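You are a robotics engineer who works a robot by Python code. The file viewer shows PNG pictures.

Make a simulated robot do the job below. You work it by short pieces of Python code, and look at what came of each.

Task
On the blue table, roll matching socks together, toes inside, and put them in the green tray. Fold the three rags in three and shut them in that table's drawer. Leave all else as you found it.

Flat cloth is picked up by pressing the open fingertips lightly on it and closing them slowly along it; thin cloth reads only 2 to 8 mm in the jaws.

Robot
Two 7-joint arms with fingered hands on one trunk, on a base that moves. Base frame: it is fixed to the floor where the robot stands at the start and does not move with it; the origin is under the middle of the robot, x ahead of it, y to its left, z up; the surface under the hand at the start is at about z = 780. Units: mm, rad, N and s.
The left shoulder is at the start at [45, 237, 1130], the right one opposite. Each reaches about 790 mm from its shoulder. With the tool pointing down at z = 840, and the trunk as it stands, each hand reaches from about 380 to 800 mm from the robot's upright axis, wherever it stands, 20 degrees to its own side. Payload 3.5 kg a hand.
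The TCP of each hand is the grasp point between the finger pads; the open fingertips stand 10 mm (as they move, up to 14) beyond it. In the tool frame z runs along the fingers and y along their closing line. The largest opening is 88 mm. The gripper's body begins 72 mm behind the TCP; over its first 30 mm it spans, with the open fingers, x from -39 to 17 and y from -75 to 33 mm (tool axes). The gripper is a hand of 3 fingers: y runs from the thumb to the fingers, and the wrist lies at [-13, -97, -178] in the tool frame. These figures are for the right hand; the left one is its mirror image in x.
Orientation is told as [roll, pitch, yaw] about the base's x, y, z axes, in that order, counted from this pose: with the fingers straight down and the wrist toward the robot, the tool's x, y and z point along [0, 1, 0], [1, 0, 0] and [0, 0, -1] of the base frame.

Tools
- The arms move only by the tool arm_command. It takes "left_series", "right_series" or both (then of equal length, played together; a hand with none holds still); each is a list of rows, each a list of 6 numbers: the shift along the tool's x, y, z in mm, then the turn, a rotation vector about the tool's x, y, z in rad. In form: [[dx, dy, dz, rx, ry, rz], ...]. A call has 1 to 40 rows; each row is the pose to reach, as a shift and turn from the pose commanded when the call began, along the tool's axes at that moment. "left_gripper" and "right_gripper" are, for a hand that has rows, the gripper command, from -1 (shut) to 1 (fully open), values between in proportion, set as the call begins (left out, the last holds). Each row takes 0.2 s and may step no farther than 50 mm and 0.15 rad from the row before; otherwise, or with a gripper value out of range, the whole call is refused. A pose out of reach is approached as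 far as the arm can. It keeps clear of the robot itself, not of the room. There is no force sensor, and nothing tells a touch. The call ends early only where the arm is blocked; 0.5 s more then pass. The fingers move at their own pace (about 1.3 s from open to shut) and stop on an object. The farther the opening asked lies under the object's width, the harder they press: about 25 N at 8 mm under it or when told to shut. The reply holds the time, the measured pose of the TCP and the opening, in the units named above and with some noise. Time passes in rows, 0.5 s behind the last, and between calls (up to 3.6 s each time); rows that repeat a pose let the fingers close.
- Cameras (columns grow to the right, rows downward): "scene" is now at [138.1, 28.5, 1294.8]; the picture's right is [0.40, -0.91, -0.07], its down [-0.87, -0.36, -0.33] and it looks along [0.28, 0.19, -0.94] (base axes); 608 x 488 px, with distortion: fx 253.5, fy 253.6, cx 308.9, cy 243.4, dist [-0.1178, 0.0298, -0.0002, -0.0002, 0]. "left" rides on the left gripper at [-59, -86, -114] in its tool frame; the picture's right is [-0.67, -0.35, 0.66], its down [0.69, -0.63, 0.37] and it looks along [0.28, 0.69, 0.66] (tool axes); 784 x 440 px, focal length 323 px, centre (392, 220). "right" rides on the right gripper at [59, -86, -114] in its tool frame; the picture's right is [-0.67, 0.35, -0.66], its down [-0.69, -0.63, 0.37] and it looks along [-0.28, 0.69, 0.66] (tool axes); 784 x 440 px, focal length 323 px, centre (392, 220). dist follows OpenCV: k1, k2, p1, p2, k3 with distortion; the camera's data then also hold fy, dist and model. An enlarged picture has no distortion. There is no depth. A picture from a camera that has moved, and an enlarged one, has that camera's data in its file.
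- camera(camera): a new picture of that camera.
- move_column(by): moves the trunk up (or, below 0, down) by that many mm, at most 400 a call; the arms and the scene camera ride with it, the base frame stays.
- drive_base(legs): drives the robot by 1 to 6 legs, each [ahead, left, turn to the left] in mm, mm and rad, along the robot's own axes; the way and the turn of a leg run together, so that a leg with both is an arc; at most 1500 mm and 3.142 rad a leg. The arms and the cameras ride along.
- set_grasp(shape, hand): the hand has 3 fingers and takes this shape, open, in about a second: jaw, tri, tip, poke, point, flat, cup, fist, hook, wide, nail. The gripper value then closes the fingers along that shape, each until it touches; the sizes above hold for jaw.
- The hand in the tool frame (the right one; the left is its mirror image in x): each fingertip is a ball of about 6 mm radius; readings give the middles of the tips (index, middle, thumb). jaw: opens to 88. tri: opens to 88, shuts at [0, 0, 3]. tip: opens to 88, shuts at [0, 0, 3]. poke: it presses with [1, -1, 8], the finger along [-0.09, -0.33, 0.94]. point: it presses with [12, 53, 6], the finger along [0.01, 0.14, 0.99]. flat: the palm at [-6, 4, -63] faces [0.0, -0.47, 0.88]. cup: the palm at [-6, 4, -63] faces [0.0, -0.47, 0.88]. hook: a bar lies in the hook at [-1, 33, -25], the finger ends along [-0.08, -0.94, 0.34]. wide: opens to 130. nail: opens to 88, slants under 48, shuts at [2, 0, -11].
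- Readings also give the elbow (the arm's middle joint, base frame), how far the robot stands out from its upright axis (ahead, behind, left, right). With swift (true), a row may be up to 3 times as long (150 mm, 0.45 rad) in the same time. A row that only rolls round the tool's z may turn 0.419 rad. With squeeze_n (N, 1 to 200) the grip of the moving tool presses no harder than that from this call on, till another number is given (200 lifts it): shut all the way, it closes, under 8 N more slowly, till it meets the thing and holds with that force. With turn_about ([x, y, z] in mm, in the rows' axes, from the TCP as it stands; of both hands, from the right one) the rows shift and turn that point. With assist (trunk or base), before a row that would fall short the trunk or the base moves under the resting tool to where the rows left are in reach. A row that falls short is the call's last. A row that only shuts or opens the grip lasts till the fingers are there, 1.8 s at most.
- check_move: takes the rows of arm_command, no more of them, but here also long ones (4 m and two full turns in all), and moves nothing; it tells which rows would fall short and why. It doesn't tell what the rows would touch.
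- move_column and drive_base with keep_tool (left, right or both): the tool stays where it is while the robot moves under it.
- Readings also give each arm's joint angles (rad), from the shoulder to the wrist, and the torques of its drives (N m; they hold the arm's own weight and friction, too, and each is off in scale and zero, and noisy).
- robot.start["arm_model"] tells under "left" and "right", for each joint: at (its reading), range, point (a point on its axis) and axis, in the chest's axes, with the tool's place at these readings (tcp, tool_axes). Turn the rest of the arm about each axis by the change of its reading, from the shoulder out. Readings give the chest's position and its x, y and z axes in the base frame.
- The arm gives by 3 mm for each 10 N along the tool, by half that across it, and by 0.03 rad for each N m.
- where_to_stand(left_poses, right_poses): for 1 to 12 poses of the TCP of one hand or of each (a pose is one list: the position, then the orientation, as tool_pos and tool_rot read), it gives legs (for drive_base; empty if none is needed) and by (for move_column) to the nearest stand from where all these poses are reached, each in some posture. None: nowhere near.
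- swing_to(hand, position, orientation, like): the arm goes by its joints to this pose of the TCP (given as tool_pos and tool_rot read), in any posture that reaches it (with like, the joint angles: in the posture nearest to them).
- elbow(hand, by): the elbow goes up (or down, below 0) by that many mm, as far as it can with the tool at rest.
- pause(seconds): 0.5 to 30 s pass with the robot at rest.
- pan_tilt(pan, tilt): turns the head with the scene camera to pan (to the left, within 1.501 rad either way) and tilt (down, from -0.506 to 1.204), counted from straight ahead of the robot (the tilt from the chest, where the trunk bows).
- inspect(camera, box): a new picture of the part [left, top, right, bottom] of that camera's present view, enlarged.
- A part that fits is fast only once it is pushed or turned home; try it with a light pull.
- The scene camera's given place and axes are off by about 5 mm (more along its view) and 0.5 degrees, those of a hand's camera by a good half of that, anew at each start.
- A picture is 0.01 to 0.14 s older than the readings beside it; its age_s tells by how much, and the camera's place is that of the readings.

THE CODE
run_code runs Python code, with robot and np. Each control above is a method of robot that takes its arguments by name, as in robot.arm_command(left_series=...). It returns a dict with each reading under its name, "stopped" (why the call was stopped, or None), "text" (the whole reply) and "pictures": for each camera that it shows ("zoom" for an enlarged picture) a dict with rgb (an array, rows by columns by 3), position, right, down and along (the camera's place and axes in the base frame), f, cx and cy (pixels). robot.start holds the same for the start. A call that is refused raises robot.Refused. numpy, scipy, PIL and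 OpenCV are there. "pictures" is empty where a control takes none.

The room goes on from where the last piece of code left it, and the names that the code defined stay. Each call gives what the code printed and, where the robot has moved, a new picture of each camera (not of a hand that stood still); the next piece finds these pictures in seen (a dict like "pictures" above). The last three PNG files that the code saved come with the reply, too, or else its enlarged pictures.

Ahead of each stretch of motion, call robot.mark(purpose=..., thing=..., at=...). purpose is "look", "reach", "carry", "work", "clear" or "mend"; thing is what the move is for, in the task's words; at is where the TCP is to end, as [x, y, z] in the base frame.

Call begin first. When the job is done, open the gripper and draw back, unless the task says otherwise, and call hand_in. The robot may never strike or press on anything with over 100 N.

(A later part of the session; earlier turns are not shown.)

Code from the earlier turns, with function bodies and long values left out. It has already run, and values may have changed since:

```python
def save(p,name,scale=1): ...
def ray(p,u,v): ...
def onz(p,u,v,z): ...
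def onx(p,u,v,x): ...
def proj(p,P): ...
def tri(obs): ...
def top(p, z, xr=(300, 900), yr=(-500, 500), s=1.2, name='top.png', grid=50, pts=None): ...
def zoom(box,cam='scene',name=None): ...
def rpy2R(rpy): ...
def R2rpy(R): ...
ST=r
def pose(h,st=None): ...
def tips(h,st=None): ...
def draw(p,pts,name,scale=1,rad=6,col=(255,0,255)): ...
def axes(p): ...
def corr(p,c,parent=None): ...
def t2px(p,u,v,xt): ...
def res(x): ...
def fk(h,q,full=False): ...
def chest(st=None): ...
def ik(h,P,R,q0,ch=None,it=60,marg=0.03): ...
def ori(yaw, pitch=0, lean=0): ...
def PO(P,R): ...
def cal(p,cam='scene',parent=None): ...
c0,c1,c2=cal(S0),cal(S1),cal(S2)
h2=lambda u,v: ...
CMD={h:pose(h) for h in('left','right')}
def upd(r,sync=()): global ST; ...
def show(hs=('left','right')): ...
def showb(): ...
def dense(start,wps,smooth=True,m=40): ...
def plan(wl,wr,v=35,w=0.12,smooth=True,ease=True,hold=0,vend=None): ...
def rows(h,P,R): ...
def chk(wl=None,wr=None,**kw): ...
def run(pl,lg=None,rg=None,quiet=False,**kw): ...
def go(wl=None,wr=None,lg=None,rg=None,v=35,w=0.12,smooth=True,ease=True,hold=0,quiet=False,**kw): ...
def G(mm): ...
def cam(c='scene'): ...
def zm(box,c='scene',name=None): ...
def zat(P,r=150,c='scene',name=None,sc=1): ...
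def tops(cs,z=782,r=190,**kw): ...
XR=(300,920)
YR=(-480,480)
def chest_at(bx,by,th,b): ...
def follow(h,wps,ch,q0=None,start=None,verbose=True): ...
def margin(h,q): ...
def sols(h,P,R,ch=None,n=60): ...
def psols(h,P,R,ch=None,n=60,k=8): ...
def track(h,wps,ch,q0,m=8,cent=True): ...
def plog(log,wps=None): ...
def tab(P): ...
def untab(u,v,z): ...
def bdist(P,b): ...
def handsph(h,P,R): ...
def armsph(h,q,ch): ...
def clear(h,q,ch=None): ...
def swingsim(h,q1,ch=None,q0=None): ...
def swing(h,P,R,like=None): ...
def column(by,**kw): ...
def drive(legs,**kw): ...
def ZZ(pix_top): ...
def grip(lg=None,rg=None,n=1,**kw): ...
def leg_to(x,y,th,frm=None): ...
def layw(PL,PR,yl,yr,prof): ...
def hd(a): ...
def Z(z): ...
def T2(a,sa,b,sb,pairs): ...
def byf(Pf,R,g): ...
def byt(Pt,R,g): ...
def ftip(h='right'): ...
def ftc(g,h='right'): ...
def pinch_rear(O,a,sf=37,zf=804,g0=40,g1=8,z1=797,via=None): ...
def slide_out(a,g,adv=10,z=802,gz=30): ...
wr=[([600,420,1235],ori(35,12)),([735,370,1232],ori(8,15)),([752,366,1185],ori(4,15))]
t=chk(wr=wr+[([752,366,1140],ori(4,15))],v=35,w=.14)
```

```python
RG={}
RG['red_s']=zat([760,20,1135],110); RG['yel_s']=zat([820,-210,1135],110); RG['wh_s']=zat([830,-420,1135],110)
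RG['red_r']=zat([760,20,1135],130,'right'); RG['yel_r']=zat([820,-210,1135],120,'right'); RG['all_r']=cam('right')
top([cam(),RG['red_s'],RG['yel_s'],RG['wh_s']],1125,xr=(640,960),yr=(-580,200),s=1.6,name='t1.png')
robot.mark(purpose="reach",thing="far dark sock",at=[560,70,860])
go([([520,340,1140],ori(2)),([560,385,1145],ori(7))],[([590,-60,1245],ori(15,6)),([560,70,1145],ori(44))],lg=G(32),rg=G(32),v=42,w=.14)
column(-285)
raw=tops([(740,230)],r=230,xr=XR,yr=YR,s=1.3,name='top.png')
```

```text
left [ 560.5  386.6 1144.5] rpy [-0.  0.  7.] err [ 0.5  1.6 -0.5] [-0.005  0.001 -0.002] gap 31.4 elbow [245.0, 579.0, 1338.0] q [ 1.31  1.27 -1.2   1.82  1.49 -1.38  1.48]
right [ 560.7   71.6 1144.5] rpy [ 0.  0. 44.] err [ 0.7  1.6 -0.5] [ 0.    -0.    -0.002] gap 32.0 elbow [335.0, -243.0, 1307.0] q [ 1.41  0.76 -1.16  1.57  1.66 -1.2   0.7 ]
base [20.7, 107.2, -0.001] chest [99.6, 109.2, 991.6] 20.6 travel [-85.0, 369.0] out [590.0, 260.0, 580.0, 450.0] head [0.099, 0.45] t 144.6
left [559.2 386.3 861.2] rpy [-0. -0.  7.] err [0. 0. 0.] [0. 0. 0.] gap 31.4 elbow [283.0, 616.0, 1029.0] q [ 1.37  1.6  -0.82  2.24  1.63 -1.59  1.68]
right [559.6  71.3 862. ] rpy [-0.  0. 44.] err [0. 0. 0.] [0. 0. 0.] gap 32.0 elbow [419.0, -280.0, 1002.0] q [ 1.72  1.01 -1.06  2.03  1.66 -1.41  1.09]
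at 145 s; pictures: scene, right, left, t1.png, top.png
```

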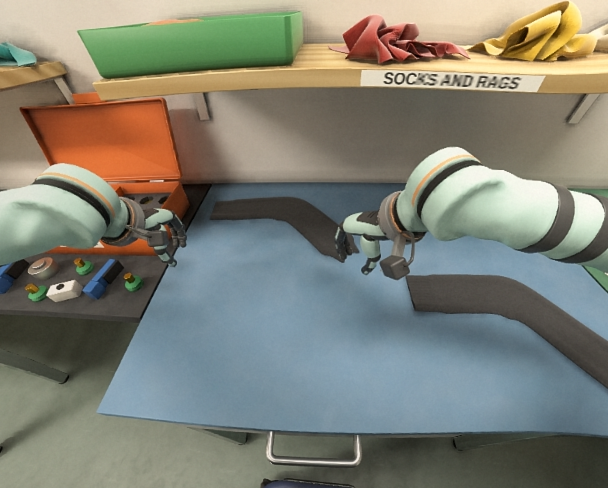

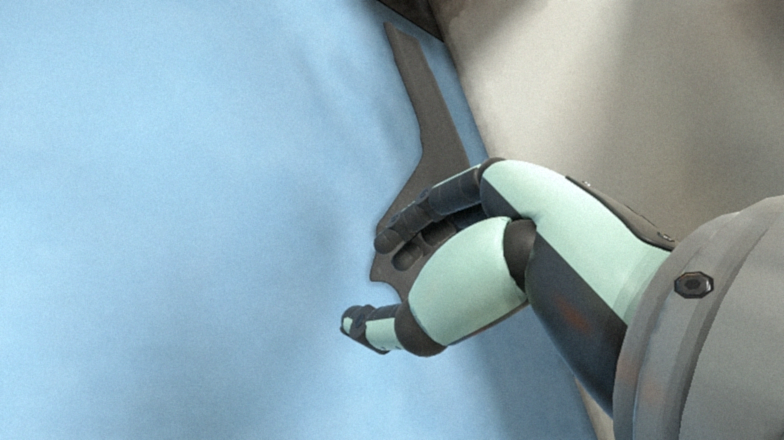

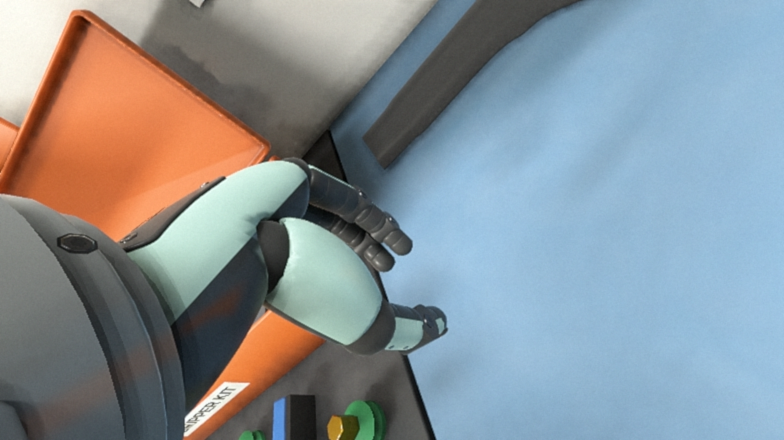

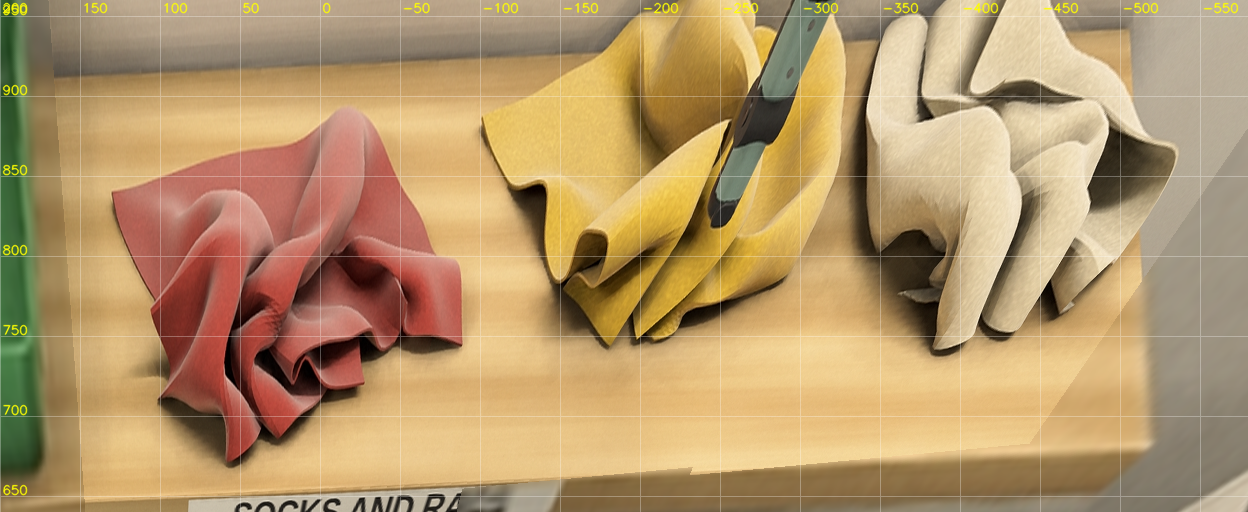

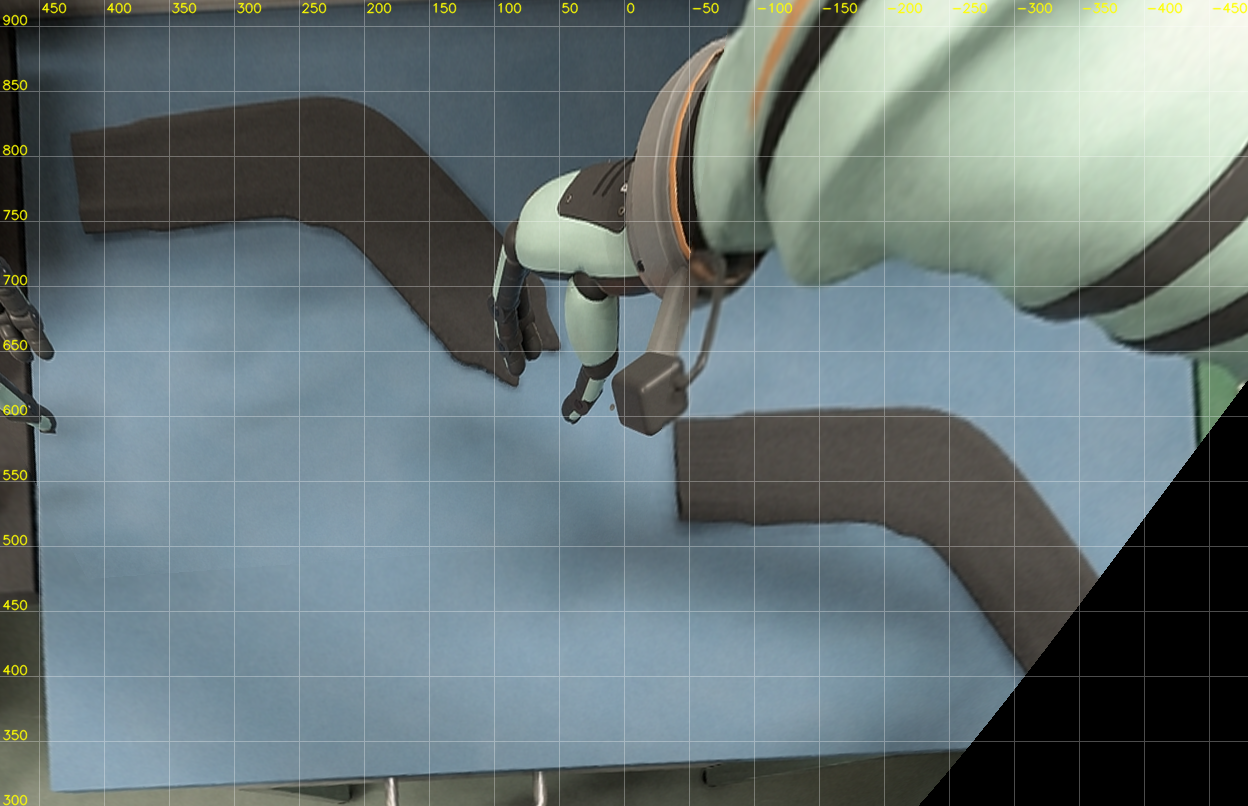

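```python
wl=[([720,392,822],ori(7)),([782,395,803],ori(7)),([782,395,789],ori(7))]; wr=[([635,87,825],ori(43)),([669,95,803],ori(43)),([669,95,789],ori(43))]
t=chk(wl,wr)
if 'short' not in t:
    robot.mark(purpose="reach",thing="cuff and toe of the far dark sock",at=[669,95,789])
    go(wl,wr,v=30)
    robot.mark(purpose="work",thing="pinch the far dark sock",at=[669,95,789])
    go([([782,395,788.5],None)],[([669,95,788.5],None)],lg=-1,rg=-1,hold=5,squeeze_n=7.5)
    A1=zat([670,95,782],90,name='z1.png'); A2=zat([782,395,782],90,name='z2.png')
```

```text
9 rows: every row is in reach
left fingertips at the last pose, as now bent (base frame): [[805.0, 394.0, 784.0], [803.0, 407.0, 784.0], [761.0, 393.0, 784.0]]
right fingertips at the last pose, as now bent (base frame): [[682.0, 114.0, 784.0], [691.0, 104.0, 784.0], [652.0, 80.0, 785.0]]
left [781.8 395.6 791.4] rpy [ 0. -0.  7.] err [-0.2  0.6  2.4] [ 0.003 -0.002  0.005] gap 31.4 elbow [414.0, 499.0, 947.0] q [ 1.5   0.95 -0.88  1.14  1.34 -1.35  1.04]
right [668.6  94.6 791.5] rpy [ 0. -0. 43.] err [-0.4 -0.4  2.5] [ 0.003 -0.004  0.004] gap 32.3 elbow [443.0, -219.0, 949.0] q [ 1.63  0.74 -1.07  1.51  1.52 -1.23  0.72]
left [782.9 394.8 791.9] rpy [ 0. -0.  7.] err [ 0.9 -0.2  3.4] [ 0.002 -0.003  0.005] gap 0.0 elbow [415.0, 498.0, 947.0] q [ 1.51  0.94 -0.88  1.13  1.34 -1.35  1.04]
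right [668.9  95.4 792.3] rpy [ 0. -0. 43.] err [-0.1  0.4  3.8] [ 0.003 -0.004  0.004] gap 0.0 elbow [444.0, -218.0, 949.0] q [ 1.63  0.74 -1.07  1.5   1.53 -1.23  0.71]
at 149 s; pictures: scene, right, left, z1.png, z2.png
```

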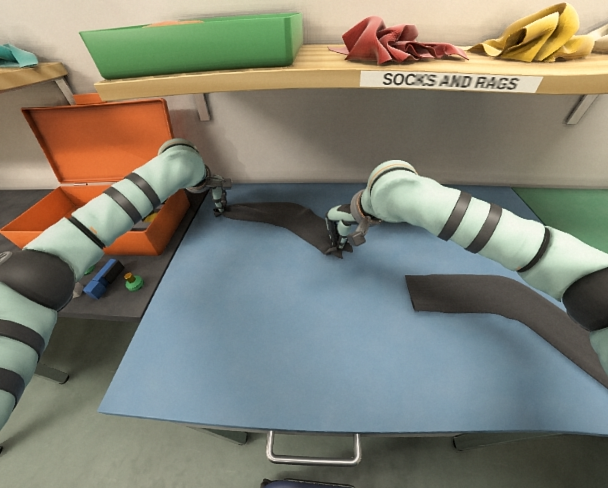

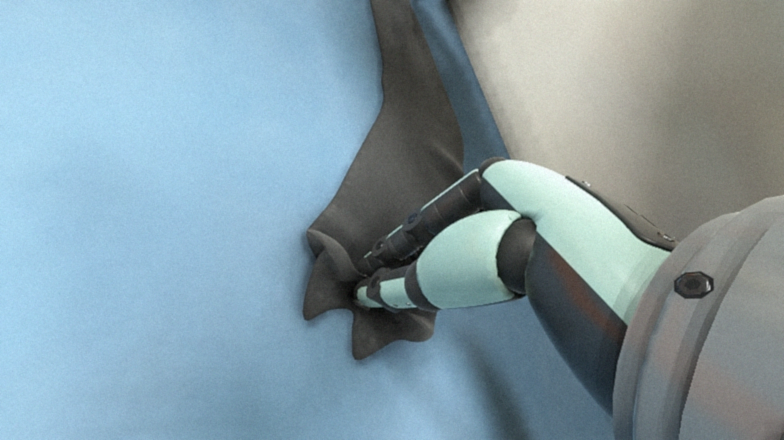

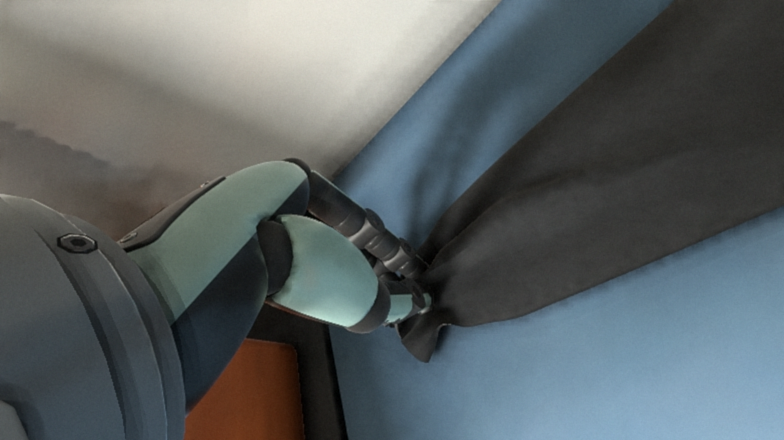

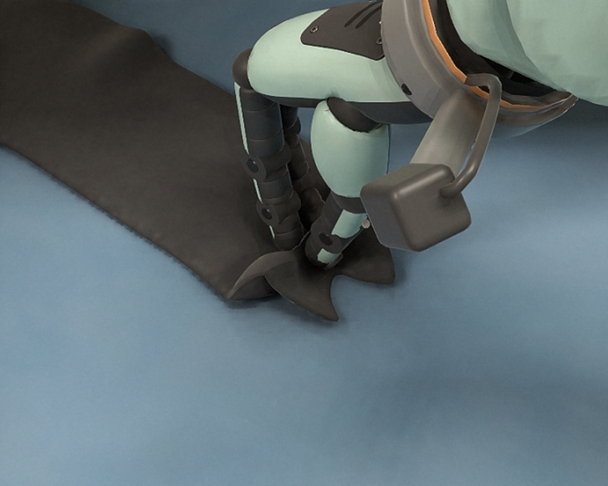

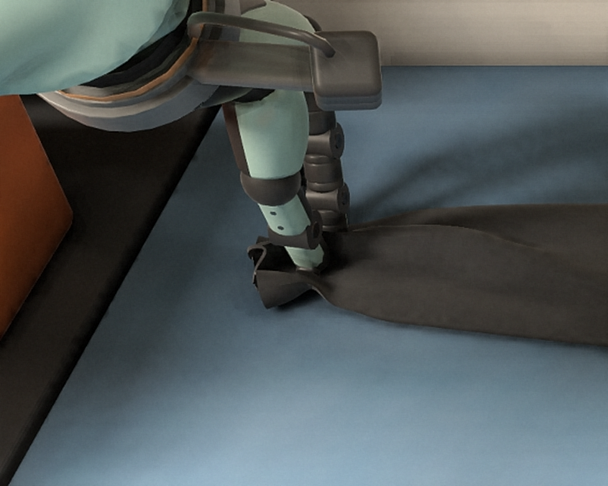

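```python
robot.mark(purpose="carry",thing="far dark sock to its mate",at=[440,-280,970])
go([([778,392,815],None),([715,330,848],None),([655,180,915],ori(3))],[([667,97,815],None),([600,37,850],None),([525,-106,915],ori(39))],v=30)
A1=zat([590,40,880],230,name='z1.png')
drive([leg_to(-70,-60,0.0)])
column(55)
raw=tops([(480,-200)],r=230,xr=XR,yr=YR,s=1.3,name='top.png')
```

```text
left [656.5 180.1 912.3] rpy [0. 0. 3.] err [ 1.5  0.1 -2.7] [0.005 0.005 0.004] gap 0.0 elbow [444.0, 443.0, 1023.0] q [ 1.85  0.84 -1.03  1.68  1.7  -1.98  1.88]
right [ 525.6 -107.   912.8] rpy [ 0.  0. 39.] err [ 0.6 -1.  -2.2] [0.002 0.002 0.005] gap 0.0 elbow [274.0, -398.0, 1052.0] q [ 1.52  1.65 -0.82  2.2   2.04 -1.26  0.69]
base [-67.1, -60.8, 0.001] chest [11.6, -63.0, 991.2] 20.7 travel [-85.0, 369.0] out [670.0, 260.0, 400.0, 580.0] head [0.099, 0.45] t 155.2
left [566.9  10.8 912.2] rpy [0. 0. 3.] err [0. 0. 0.] [0. 0. 0.] gap 0.0 elbow [353.0, 273.0, 1023.0] q [ 1.86  0.84 -1.03  1.68  1.7  -1.98  1.88]
right [ 437.3 -276.6  912.4] rpy [ 0.  0. 39.] err [0. 0. 0.] [0. 0. 0.] gap 0.0 elbow [187.0, -569.0, 1052.0] q [ 1.52  1.65 -0.82  2.2   2.04 -1.26  0.69]
base [-67.0, -60.7, 0.001] chest [-16.0, -63.4, 1056.7] 15.1 travel [-140.0, 314.0] out [670.0, 260.0, 390.0, 570.0] head [0.099, 0.45] t 156.4
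left [567.8  10.6 966.1] rpy [1. 1. 3.] err [0. 0. 0.] [0. 0. 0.] gap 0.0 elbow [327.0, 264.0, 1102.0] q [ 1.8   0.8  -1.14  1.55  1.64 -1.81  1.76]
right [ 438.6 -277.1  966.5] rpy [ 1.  0. 40.] err [0. 0. 0.] [0. 0. 0.] gap 0.0 elbow [183.0, -562.0, 1094.0] q [ 1.34  1.5  -0.75  2.1   1.98 -1.32  0.66]
at 157 s; pictures: scene, right, left, z1.png, top.png
```

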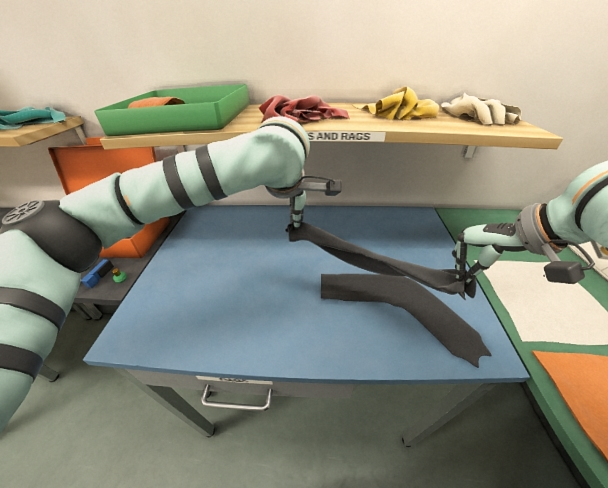

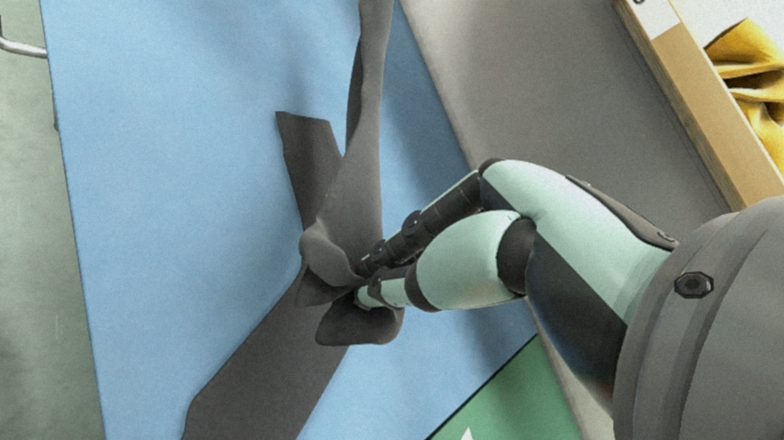

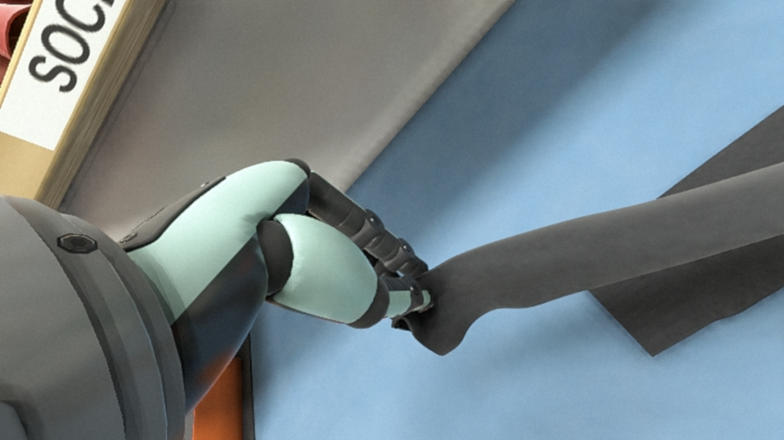

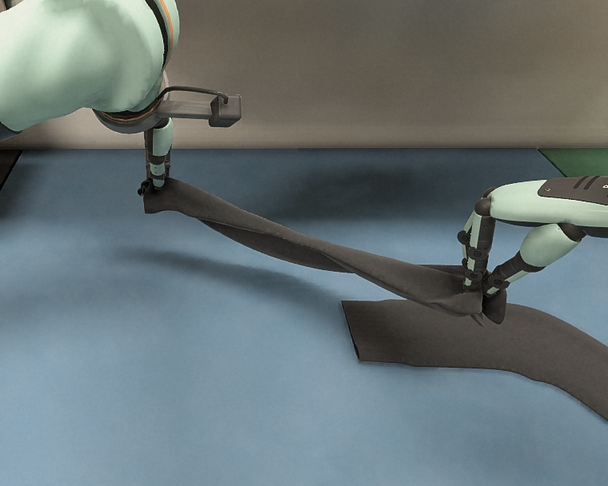

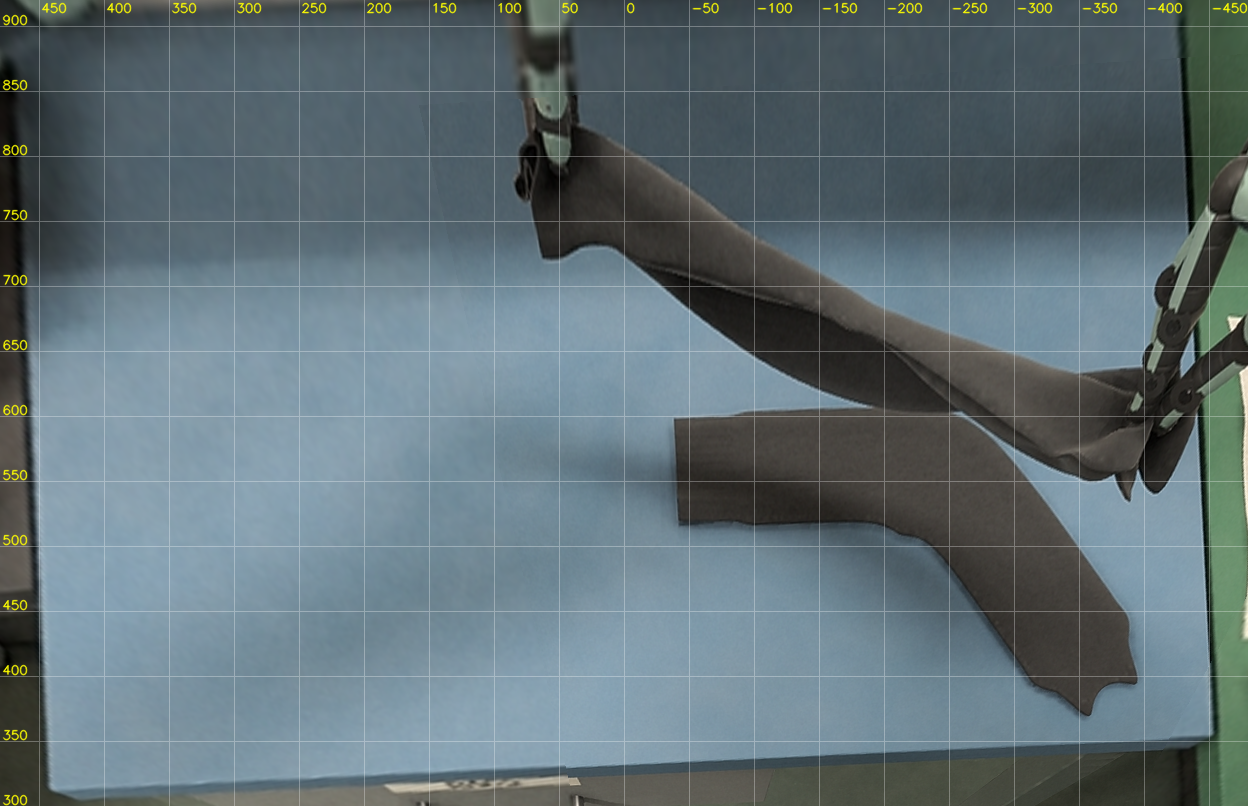

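```python
wl,wr=layw((561,-66),(427,-344),2,37,[(112,905,2),(116,868,3),(78,838,3),(34,814,2),(0,798,0)])
t=chk(wl,wr,v=25)
if 'short' not in t:
    robot.mark(purpose="carry",thing="lay the dark sock on its mate",at=[427,-344,798])
    go(wl,wr,v=25)
    robot.mark(purpose="clear",thing="dark sock",at=[420,-350,800])
    go([([561,-66,798],None)],[([420,-349,801],None)],lg=G(44),rg=G(36),hold=2,v=5)
    raw=tops([(480,-220)],r=230,xr=(330,660),yr=(-460,20),s=2.2,grid=25,name='top.png')
    A2=zat([420,-350,785],75,'right',name='z2.png',sc=1.2)
```

```text
16 rows: every row is in reach
left fingertips at the last pose, as now bent (base frame): [[565.0, -71.0, 796.0], [562.0, -57.0, 796.0], [553.0, -67.0, 797.0]]
right fingertips at the last pose, as now bent (base frame): [[423.0, -335.0, 796.0], [433.0, -348.0, 795.0], [420.0, -346.0, 795.0]]
left [560.4 -66.9 799.7] rpy [-0. -0.  2.] err [-0.6 -0.9  1.7] [-0.004 -0.004  0.   ] gap 0.0 elbow [336.0, 203.0, 1002.0] q [ 1.57  0.51 -1.25  1.42  1.22 -1.59  1.83]
right [ 425.9 -342.4  799.2] rpy [-0. -0. 37.] err [-1.1  1.6  1.2] [-0.003 -0.008 -0.002] gap 0.0 elbow [133.0, -586.0, 1042.0] q [ 0.8   1.54 -0.74  2.1   1.52 -0.84  0.44]
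left [560.4 -66.9 799.6] rpy [-0. -0.  2.] err [-0.6 -0.9  1.6] [-0.004 -0.004  0.   ] gap 41.9 elbow [336.0, 203.0, 1002.0] q [ 1.57  0.51 -1.25  1.42  1.22 -1.59  1.83]
right [ 419.2 -347.8  802. ] rpy [-0. -0. 37.] err [-0.8  1.2  1. ] [-0.003 -0.008 -0.002] gap 36.3 elbow [126.0, -589.0, 1051.0] q [ 0.77  1.57 -0.73  2.12  1.53 -0.81  0.42]
at 163 s; pictures: scene, right, left, top.png, z2.png
```

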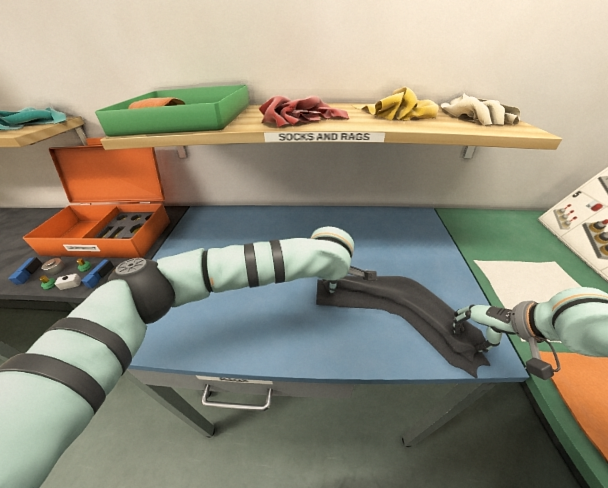

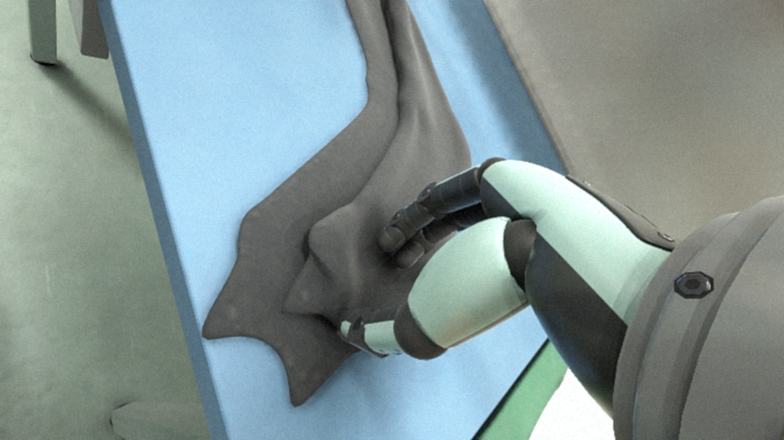

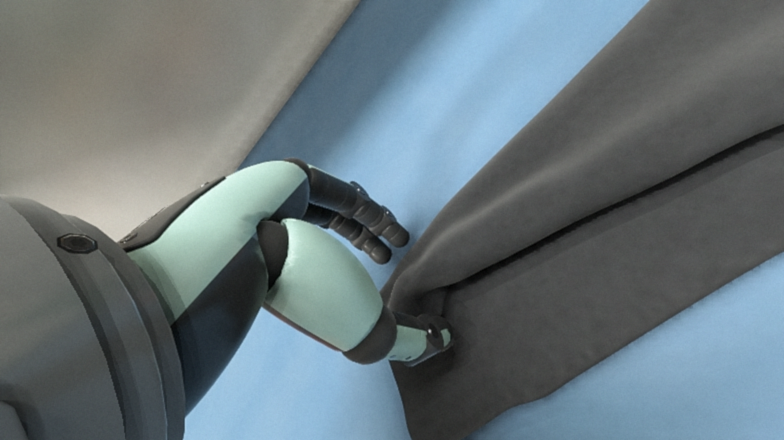

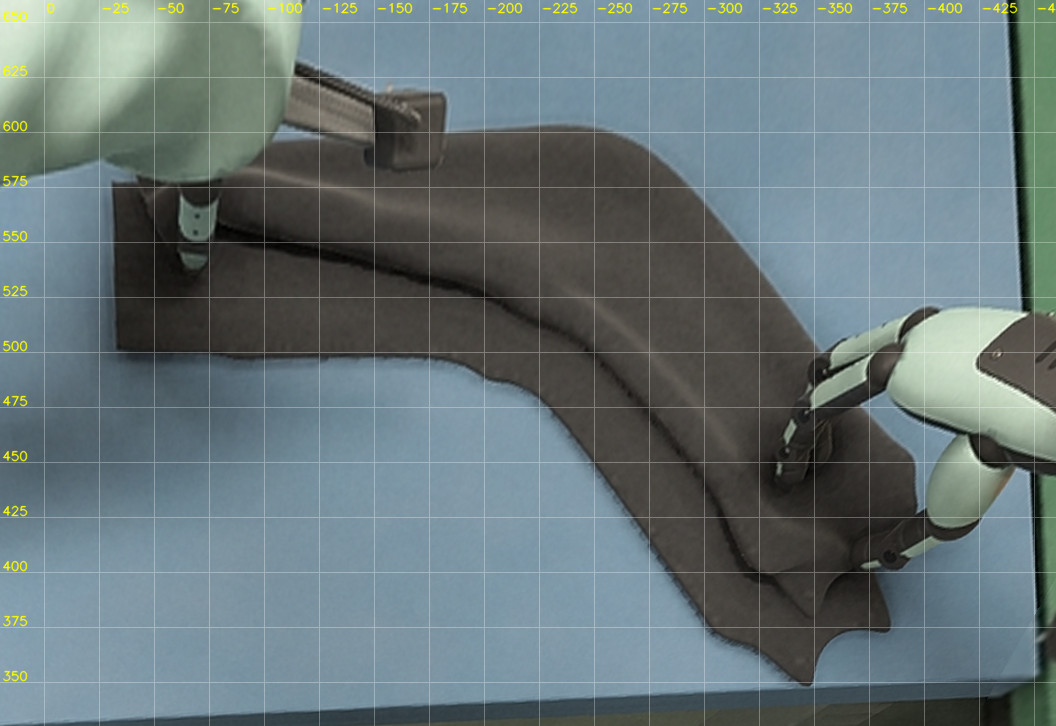

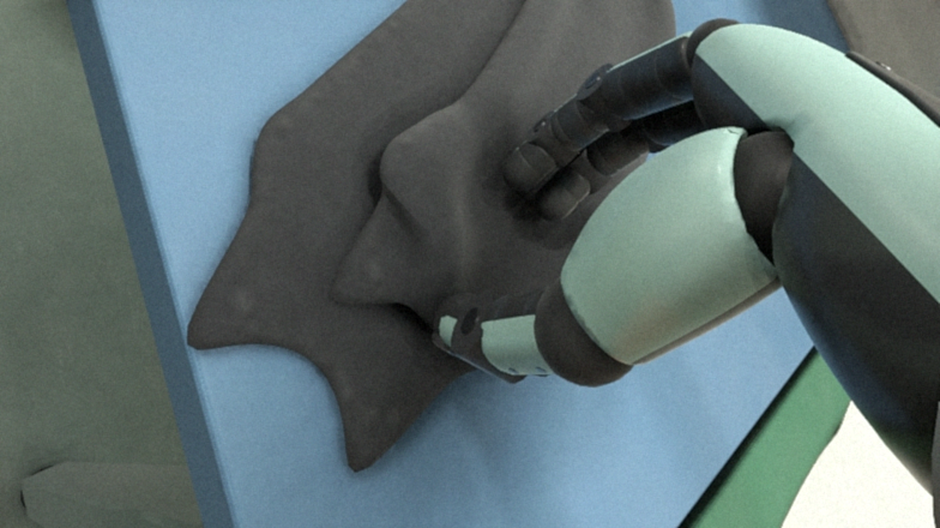

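```python
F0=np.array([367.,-372.7,0]); f=hd(37); g=44
robot.mark(purpose="work",thing="roll the dark socks: pinch the toes",at=list(F0+f*50+Z(791)))
go(wl=[([560,-66,835],None),([520,60,880],ori(0)),([470,200,900],ori(-5))],
   wr=[(CMD['right'][0]+Z(14),ori(37,2)),byf(F0+f*59+Z(812),ori(37,5),g),byf(F0+f*58+Z(794),ori(37,6),g)],rg=G(g),v=38,w=.14)
print(tips('right'))
A2=zat([400,-350,785],70,'right',name='z1.png',sc=1.2)
go(wr=[byf(F0+f*57+Z(790),ori(37,9),20),byf(F0+f*56+Z(790),ori(37,16),0)],rg=-1,v=6,w=.08,ease=False,hold=3,squeeze_n=8); print(tips('right'))
A2=zat([410,-345,790],70,'right',name='z2.png',sc=1.2); A1=zat([410,-345,790],80,name='z3.png',sc=1.3)
```

```text
left [469.1 200.1 900.5] rpy [-0. -0. -5.] err [-0.9  0.1  0.5] [-0.003 -0.004 -0.002] gap 42.6 elbow [181.0, 439.0, 1088.0] q [ 1.33  1.5  -0.97  2.13  1.51 -1.34  1.37]
right [ 388.2 -350.9  796.5] rpy [-1. -6. 37.] err [-0.9  2.6  1.5] [-0.006 -0.007 -0.001] gap 42.9 elbow [94.0, -596.0, 1078.0] q [ 0.58  1.71 -0.69  2.23  1.31 -0.51  0.46]
[[ 408.552 -329.199  796.988]
 [ 416.352 -340.853  796.829]
 [ 365.237 -367.228  791.858]]
right [ 403.7 -339.4  794.7] rpy [ -0. -16.  37.] err [-0.9  2.4  2.6] [-0.004 -0.005 -0.002] gap 0.0 elbow [87.0, -598.0, 1054.0] q [ 0.43  1.64 -0.59  2.2   1.03 -0.33  0.55]
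[[ 405.131 -331.846  791.933]
 [ 412.182 -343.935  791.871]
 [ 396.575 -344.047  789.124]]
at 168 s; pictures: scene, right, left, z1.png, z2.png, z3.png
```

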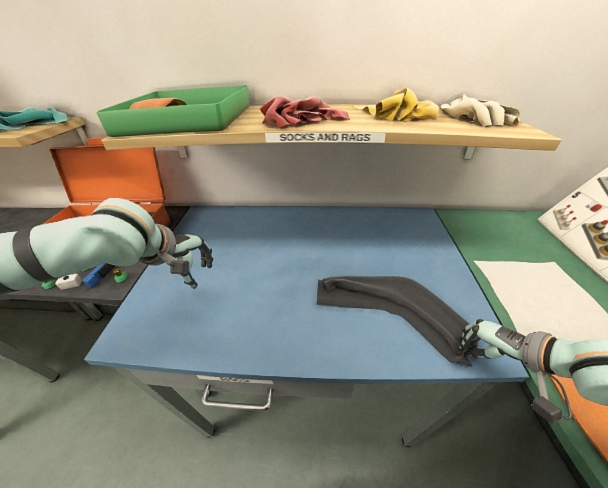

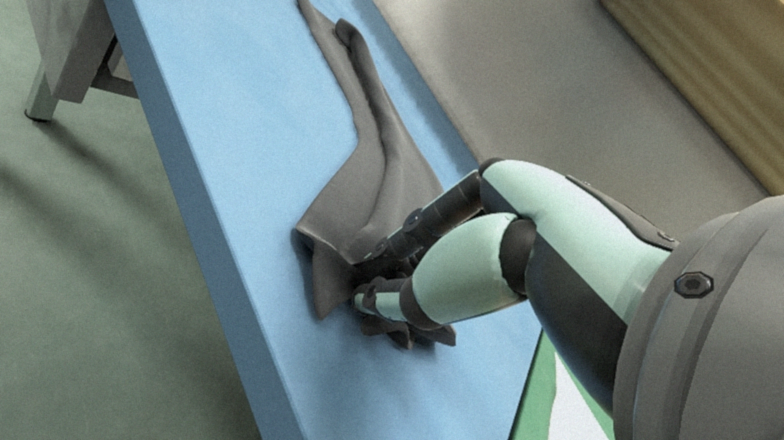

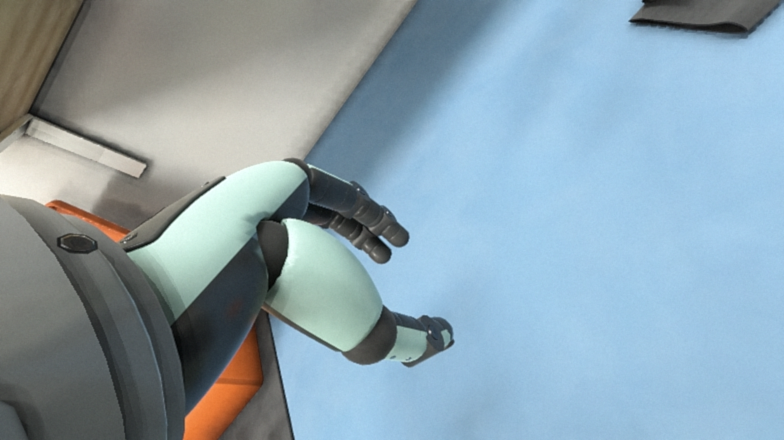

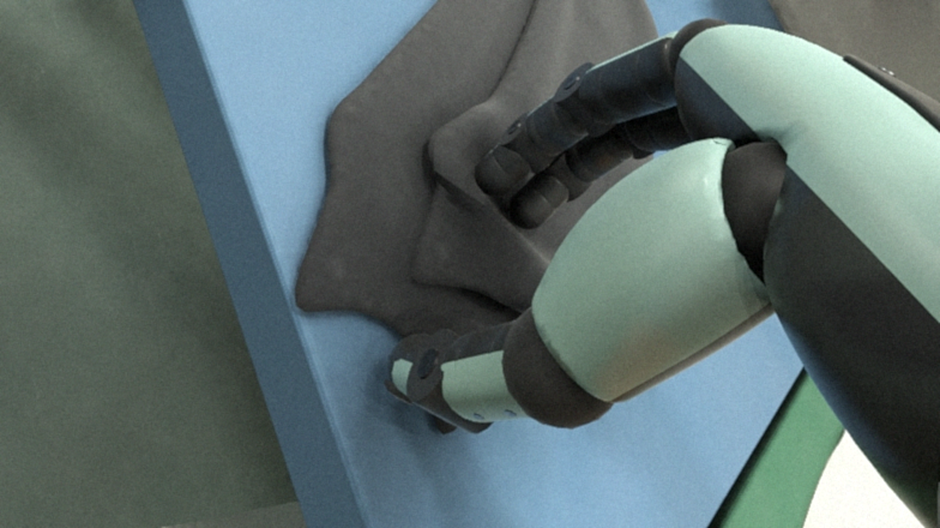

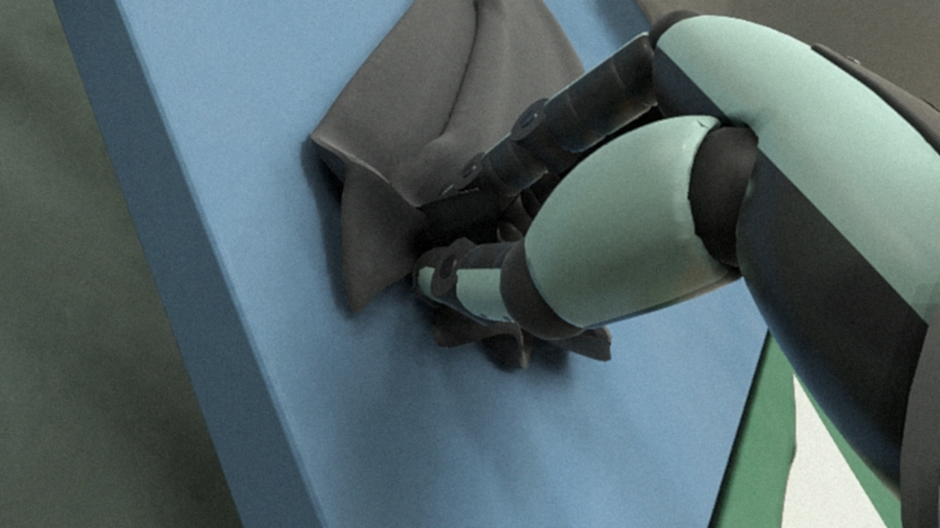

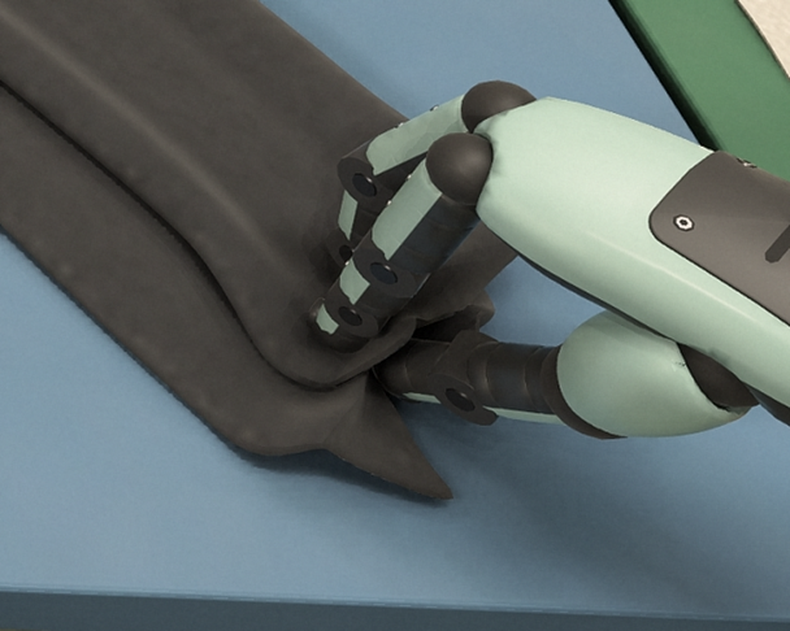

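```python
Pf=F0+f*56
wr=[byf(Pf+f*3+Z(806),ori(37,0),0),byf(Pf+f*22+Z(819),ori(37,-28),0),byf(Pf+f*46+Z(803),ori(37,-50),0)]
t=chk(wr=wr,v=20,w=.14)
if 'short' not in t:
    robot.mark(purpose="work",thing="roll the dark socks: turn the toes over",at=list(wr[-1][0]))
    go(wr=wr,v=20,w=.14); print(tips('right'))
    A2=zat([440,-315,795],75,'right',name='z2.png',sc=1.2); A1=zat([440,-315,795],85,name='z3.png',sc=1.3)
```

```text
10 rows: every row is in reach
right fingertips at the last pose, as now bent (base frame): [[441.0, -305.0, 807.0], [449.0, -317.0, 806.0], [438.0, -314.0, 818.0]]
right [ 445.6 -308.1  811.8] rpy [-0. 50. 37.] err [-0.8  2.3  1.2] [ 0.    -0.008 -0.001] gap 0.0 elbow [293.0, -463.0, 1040.0] q [ 1.51  1.   -1.25  1.5   2.24 -2.05  0.87]
[[ 440.928 -304.01   806.484]
 [ 449.991 -317.583  807.625]
 [ 437.713 -313.372  816.607]]
at 171 s; pictures: scene, right, z2.png, z3.png
```

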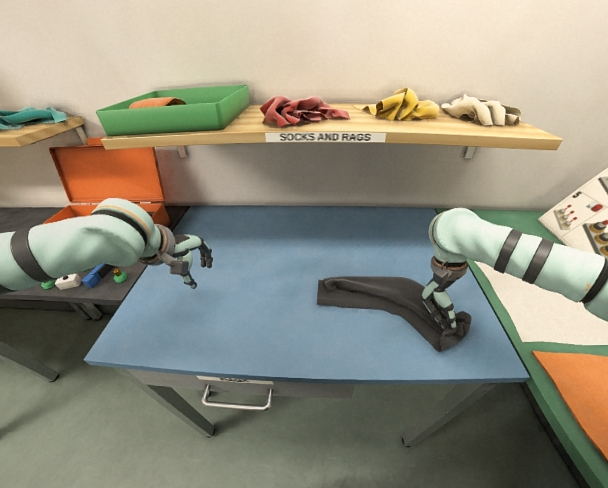

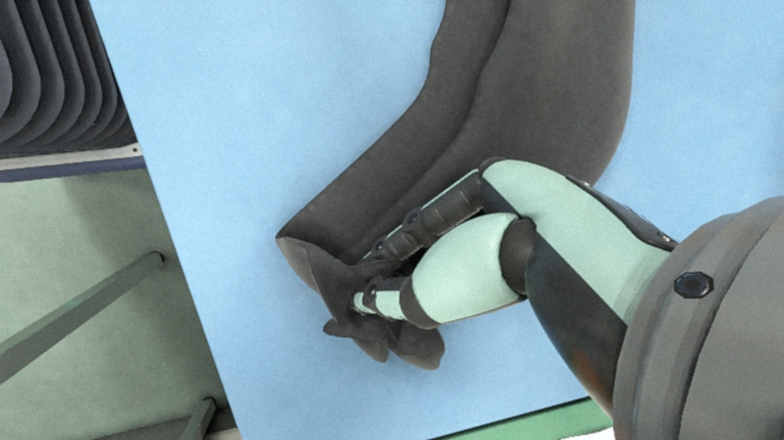

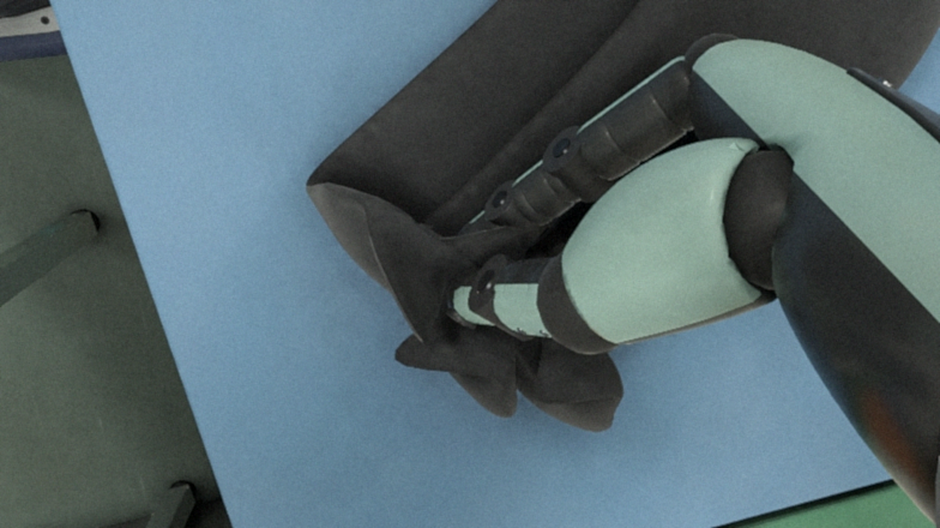

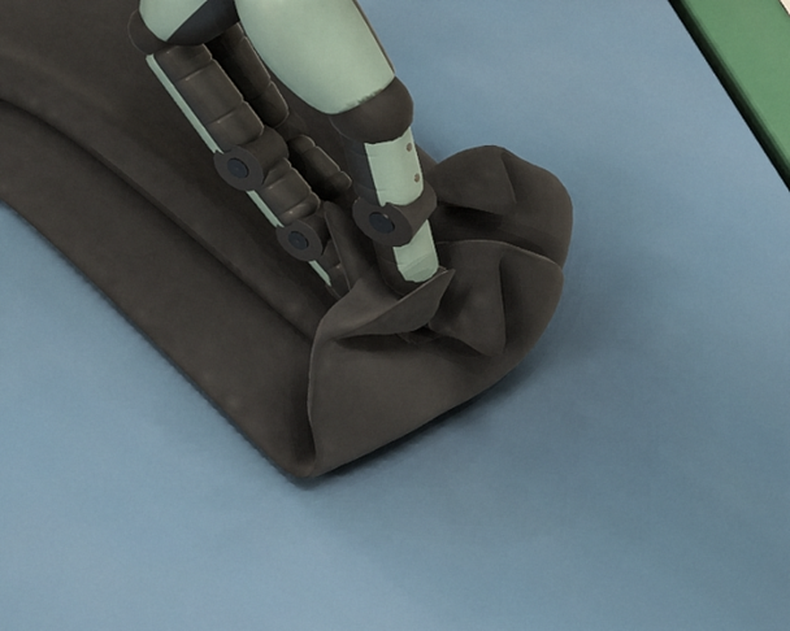

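```python
robot.mark(purpose="work",thing="roll the dark socks: lay down and slide out",at=[470,-290,812])
slide_out(37,0,adv=16,z=801,gz=26)
A1=zat([450,-305,795],85,name='z1.png',sc=1.3)
P,R=CMD['right']
go(wr=[(P+Z(14),ori(37,-22)),(P+[-8,-6,38],ori(37,-10)),([425,-325,850],ori(37,8))],rg=G(38),v=18,w=.14)
A2=zat([445,-310,795],80,'right',name='z2.png',sc=1.2)
raw=tops([(480,-270)],z=792,r=170,xr=(350,640),yr=(-430,-20),s=2.6,grid=25,name='top.png')
```

```text
right [ 424.1 -323.8  850.8] rpy [-1. -8. 37.] err [-0.9  1.2  0.8] [-0.006 -0.006 -0.005] gap 36.0 elbow [117.0, -591.0, 1064.0] q [ 0.73  1.62 -0.6   2.2   1.5  -0.74  0.49]
at 175 s; pictures: scene, right, z1.png, z2.png, top.png
```

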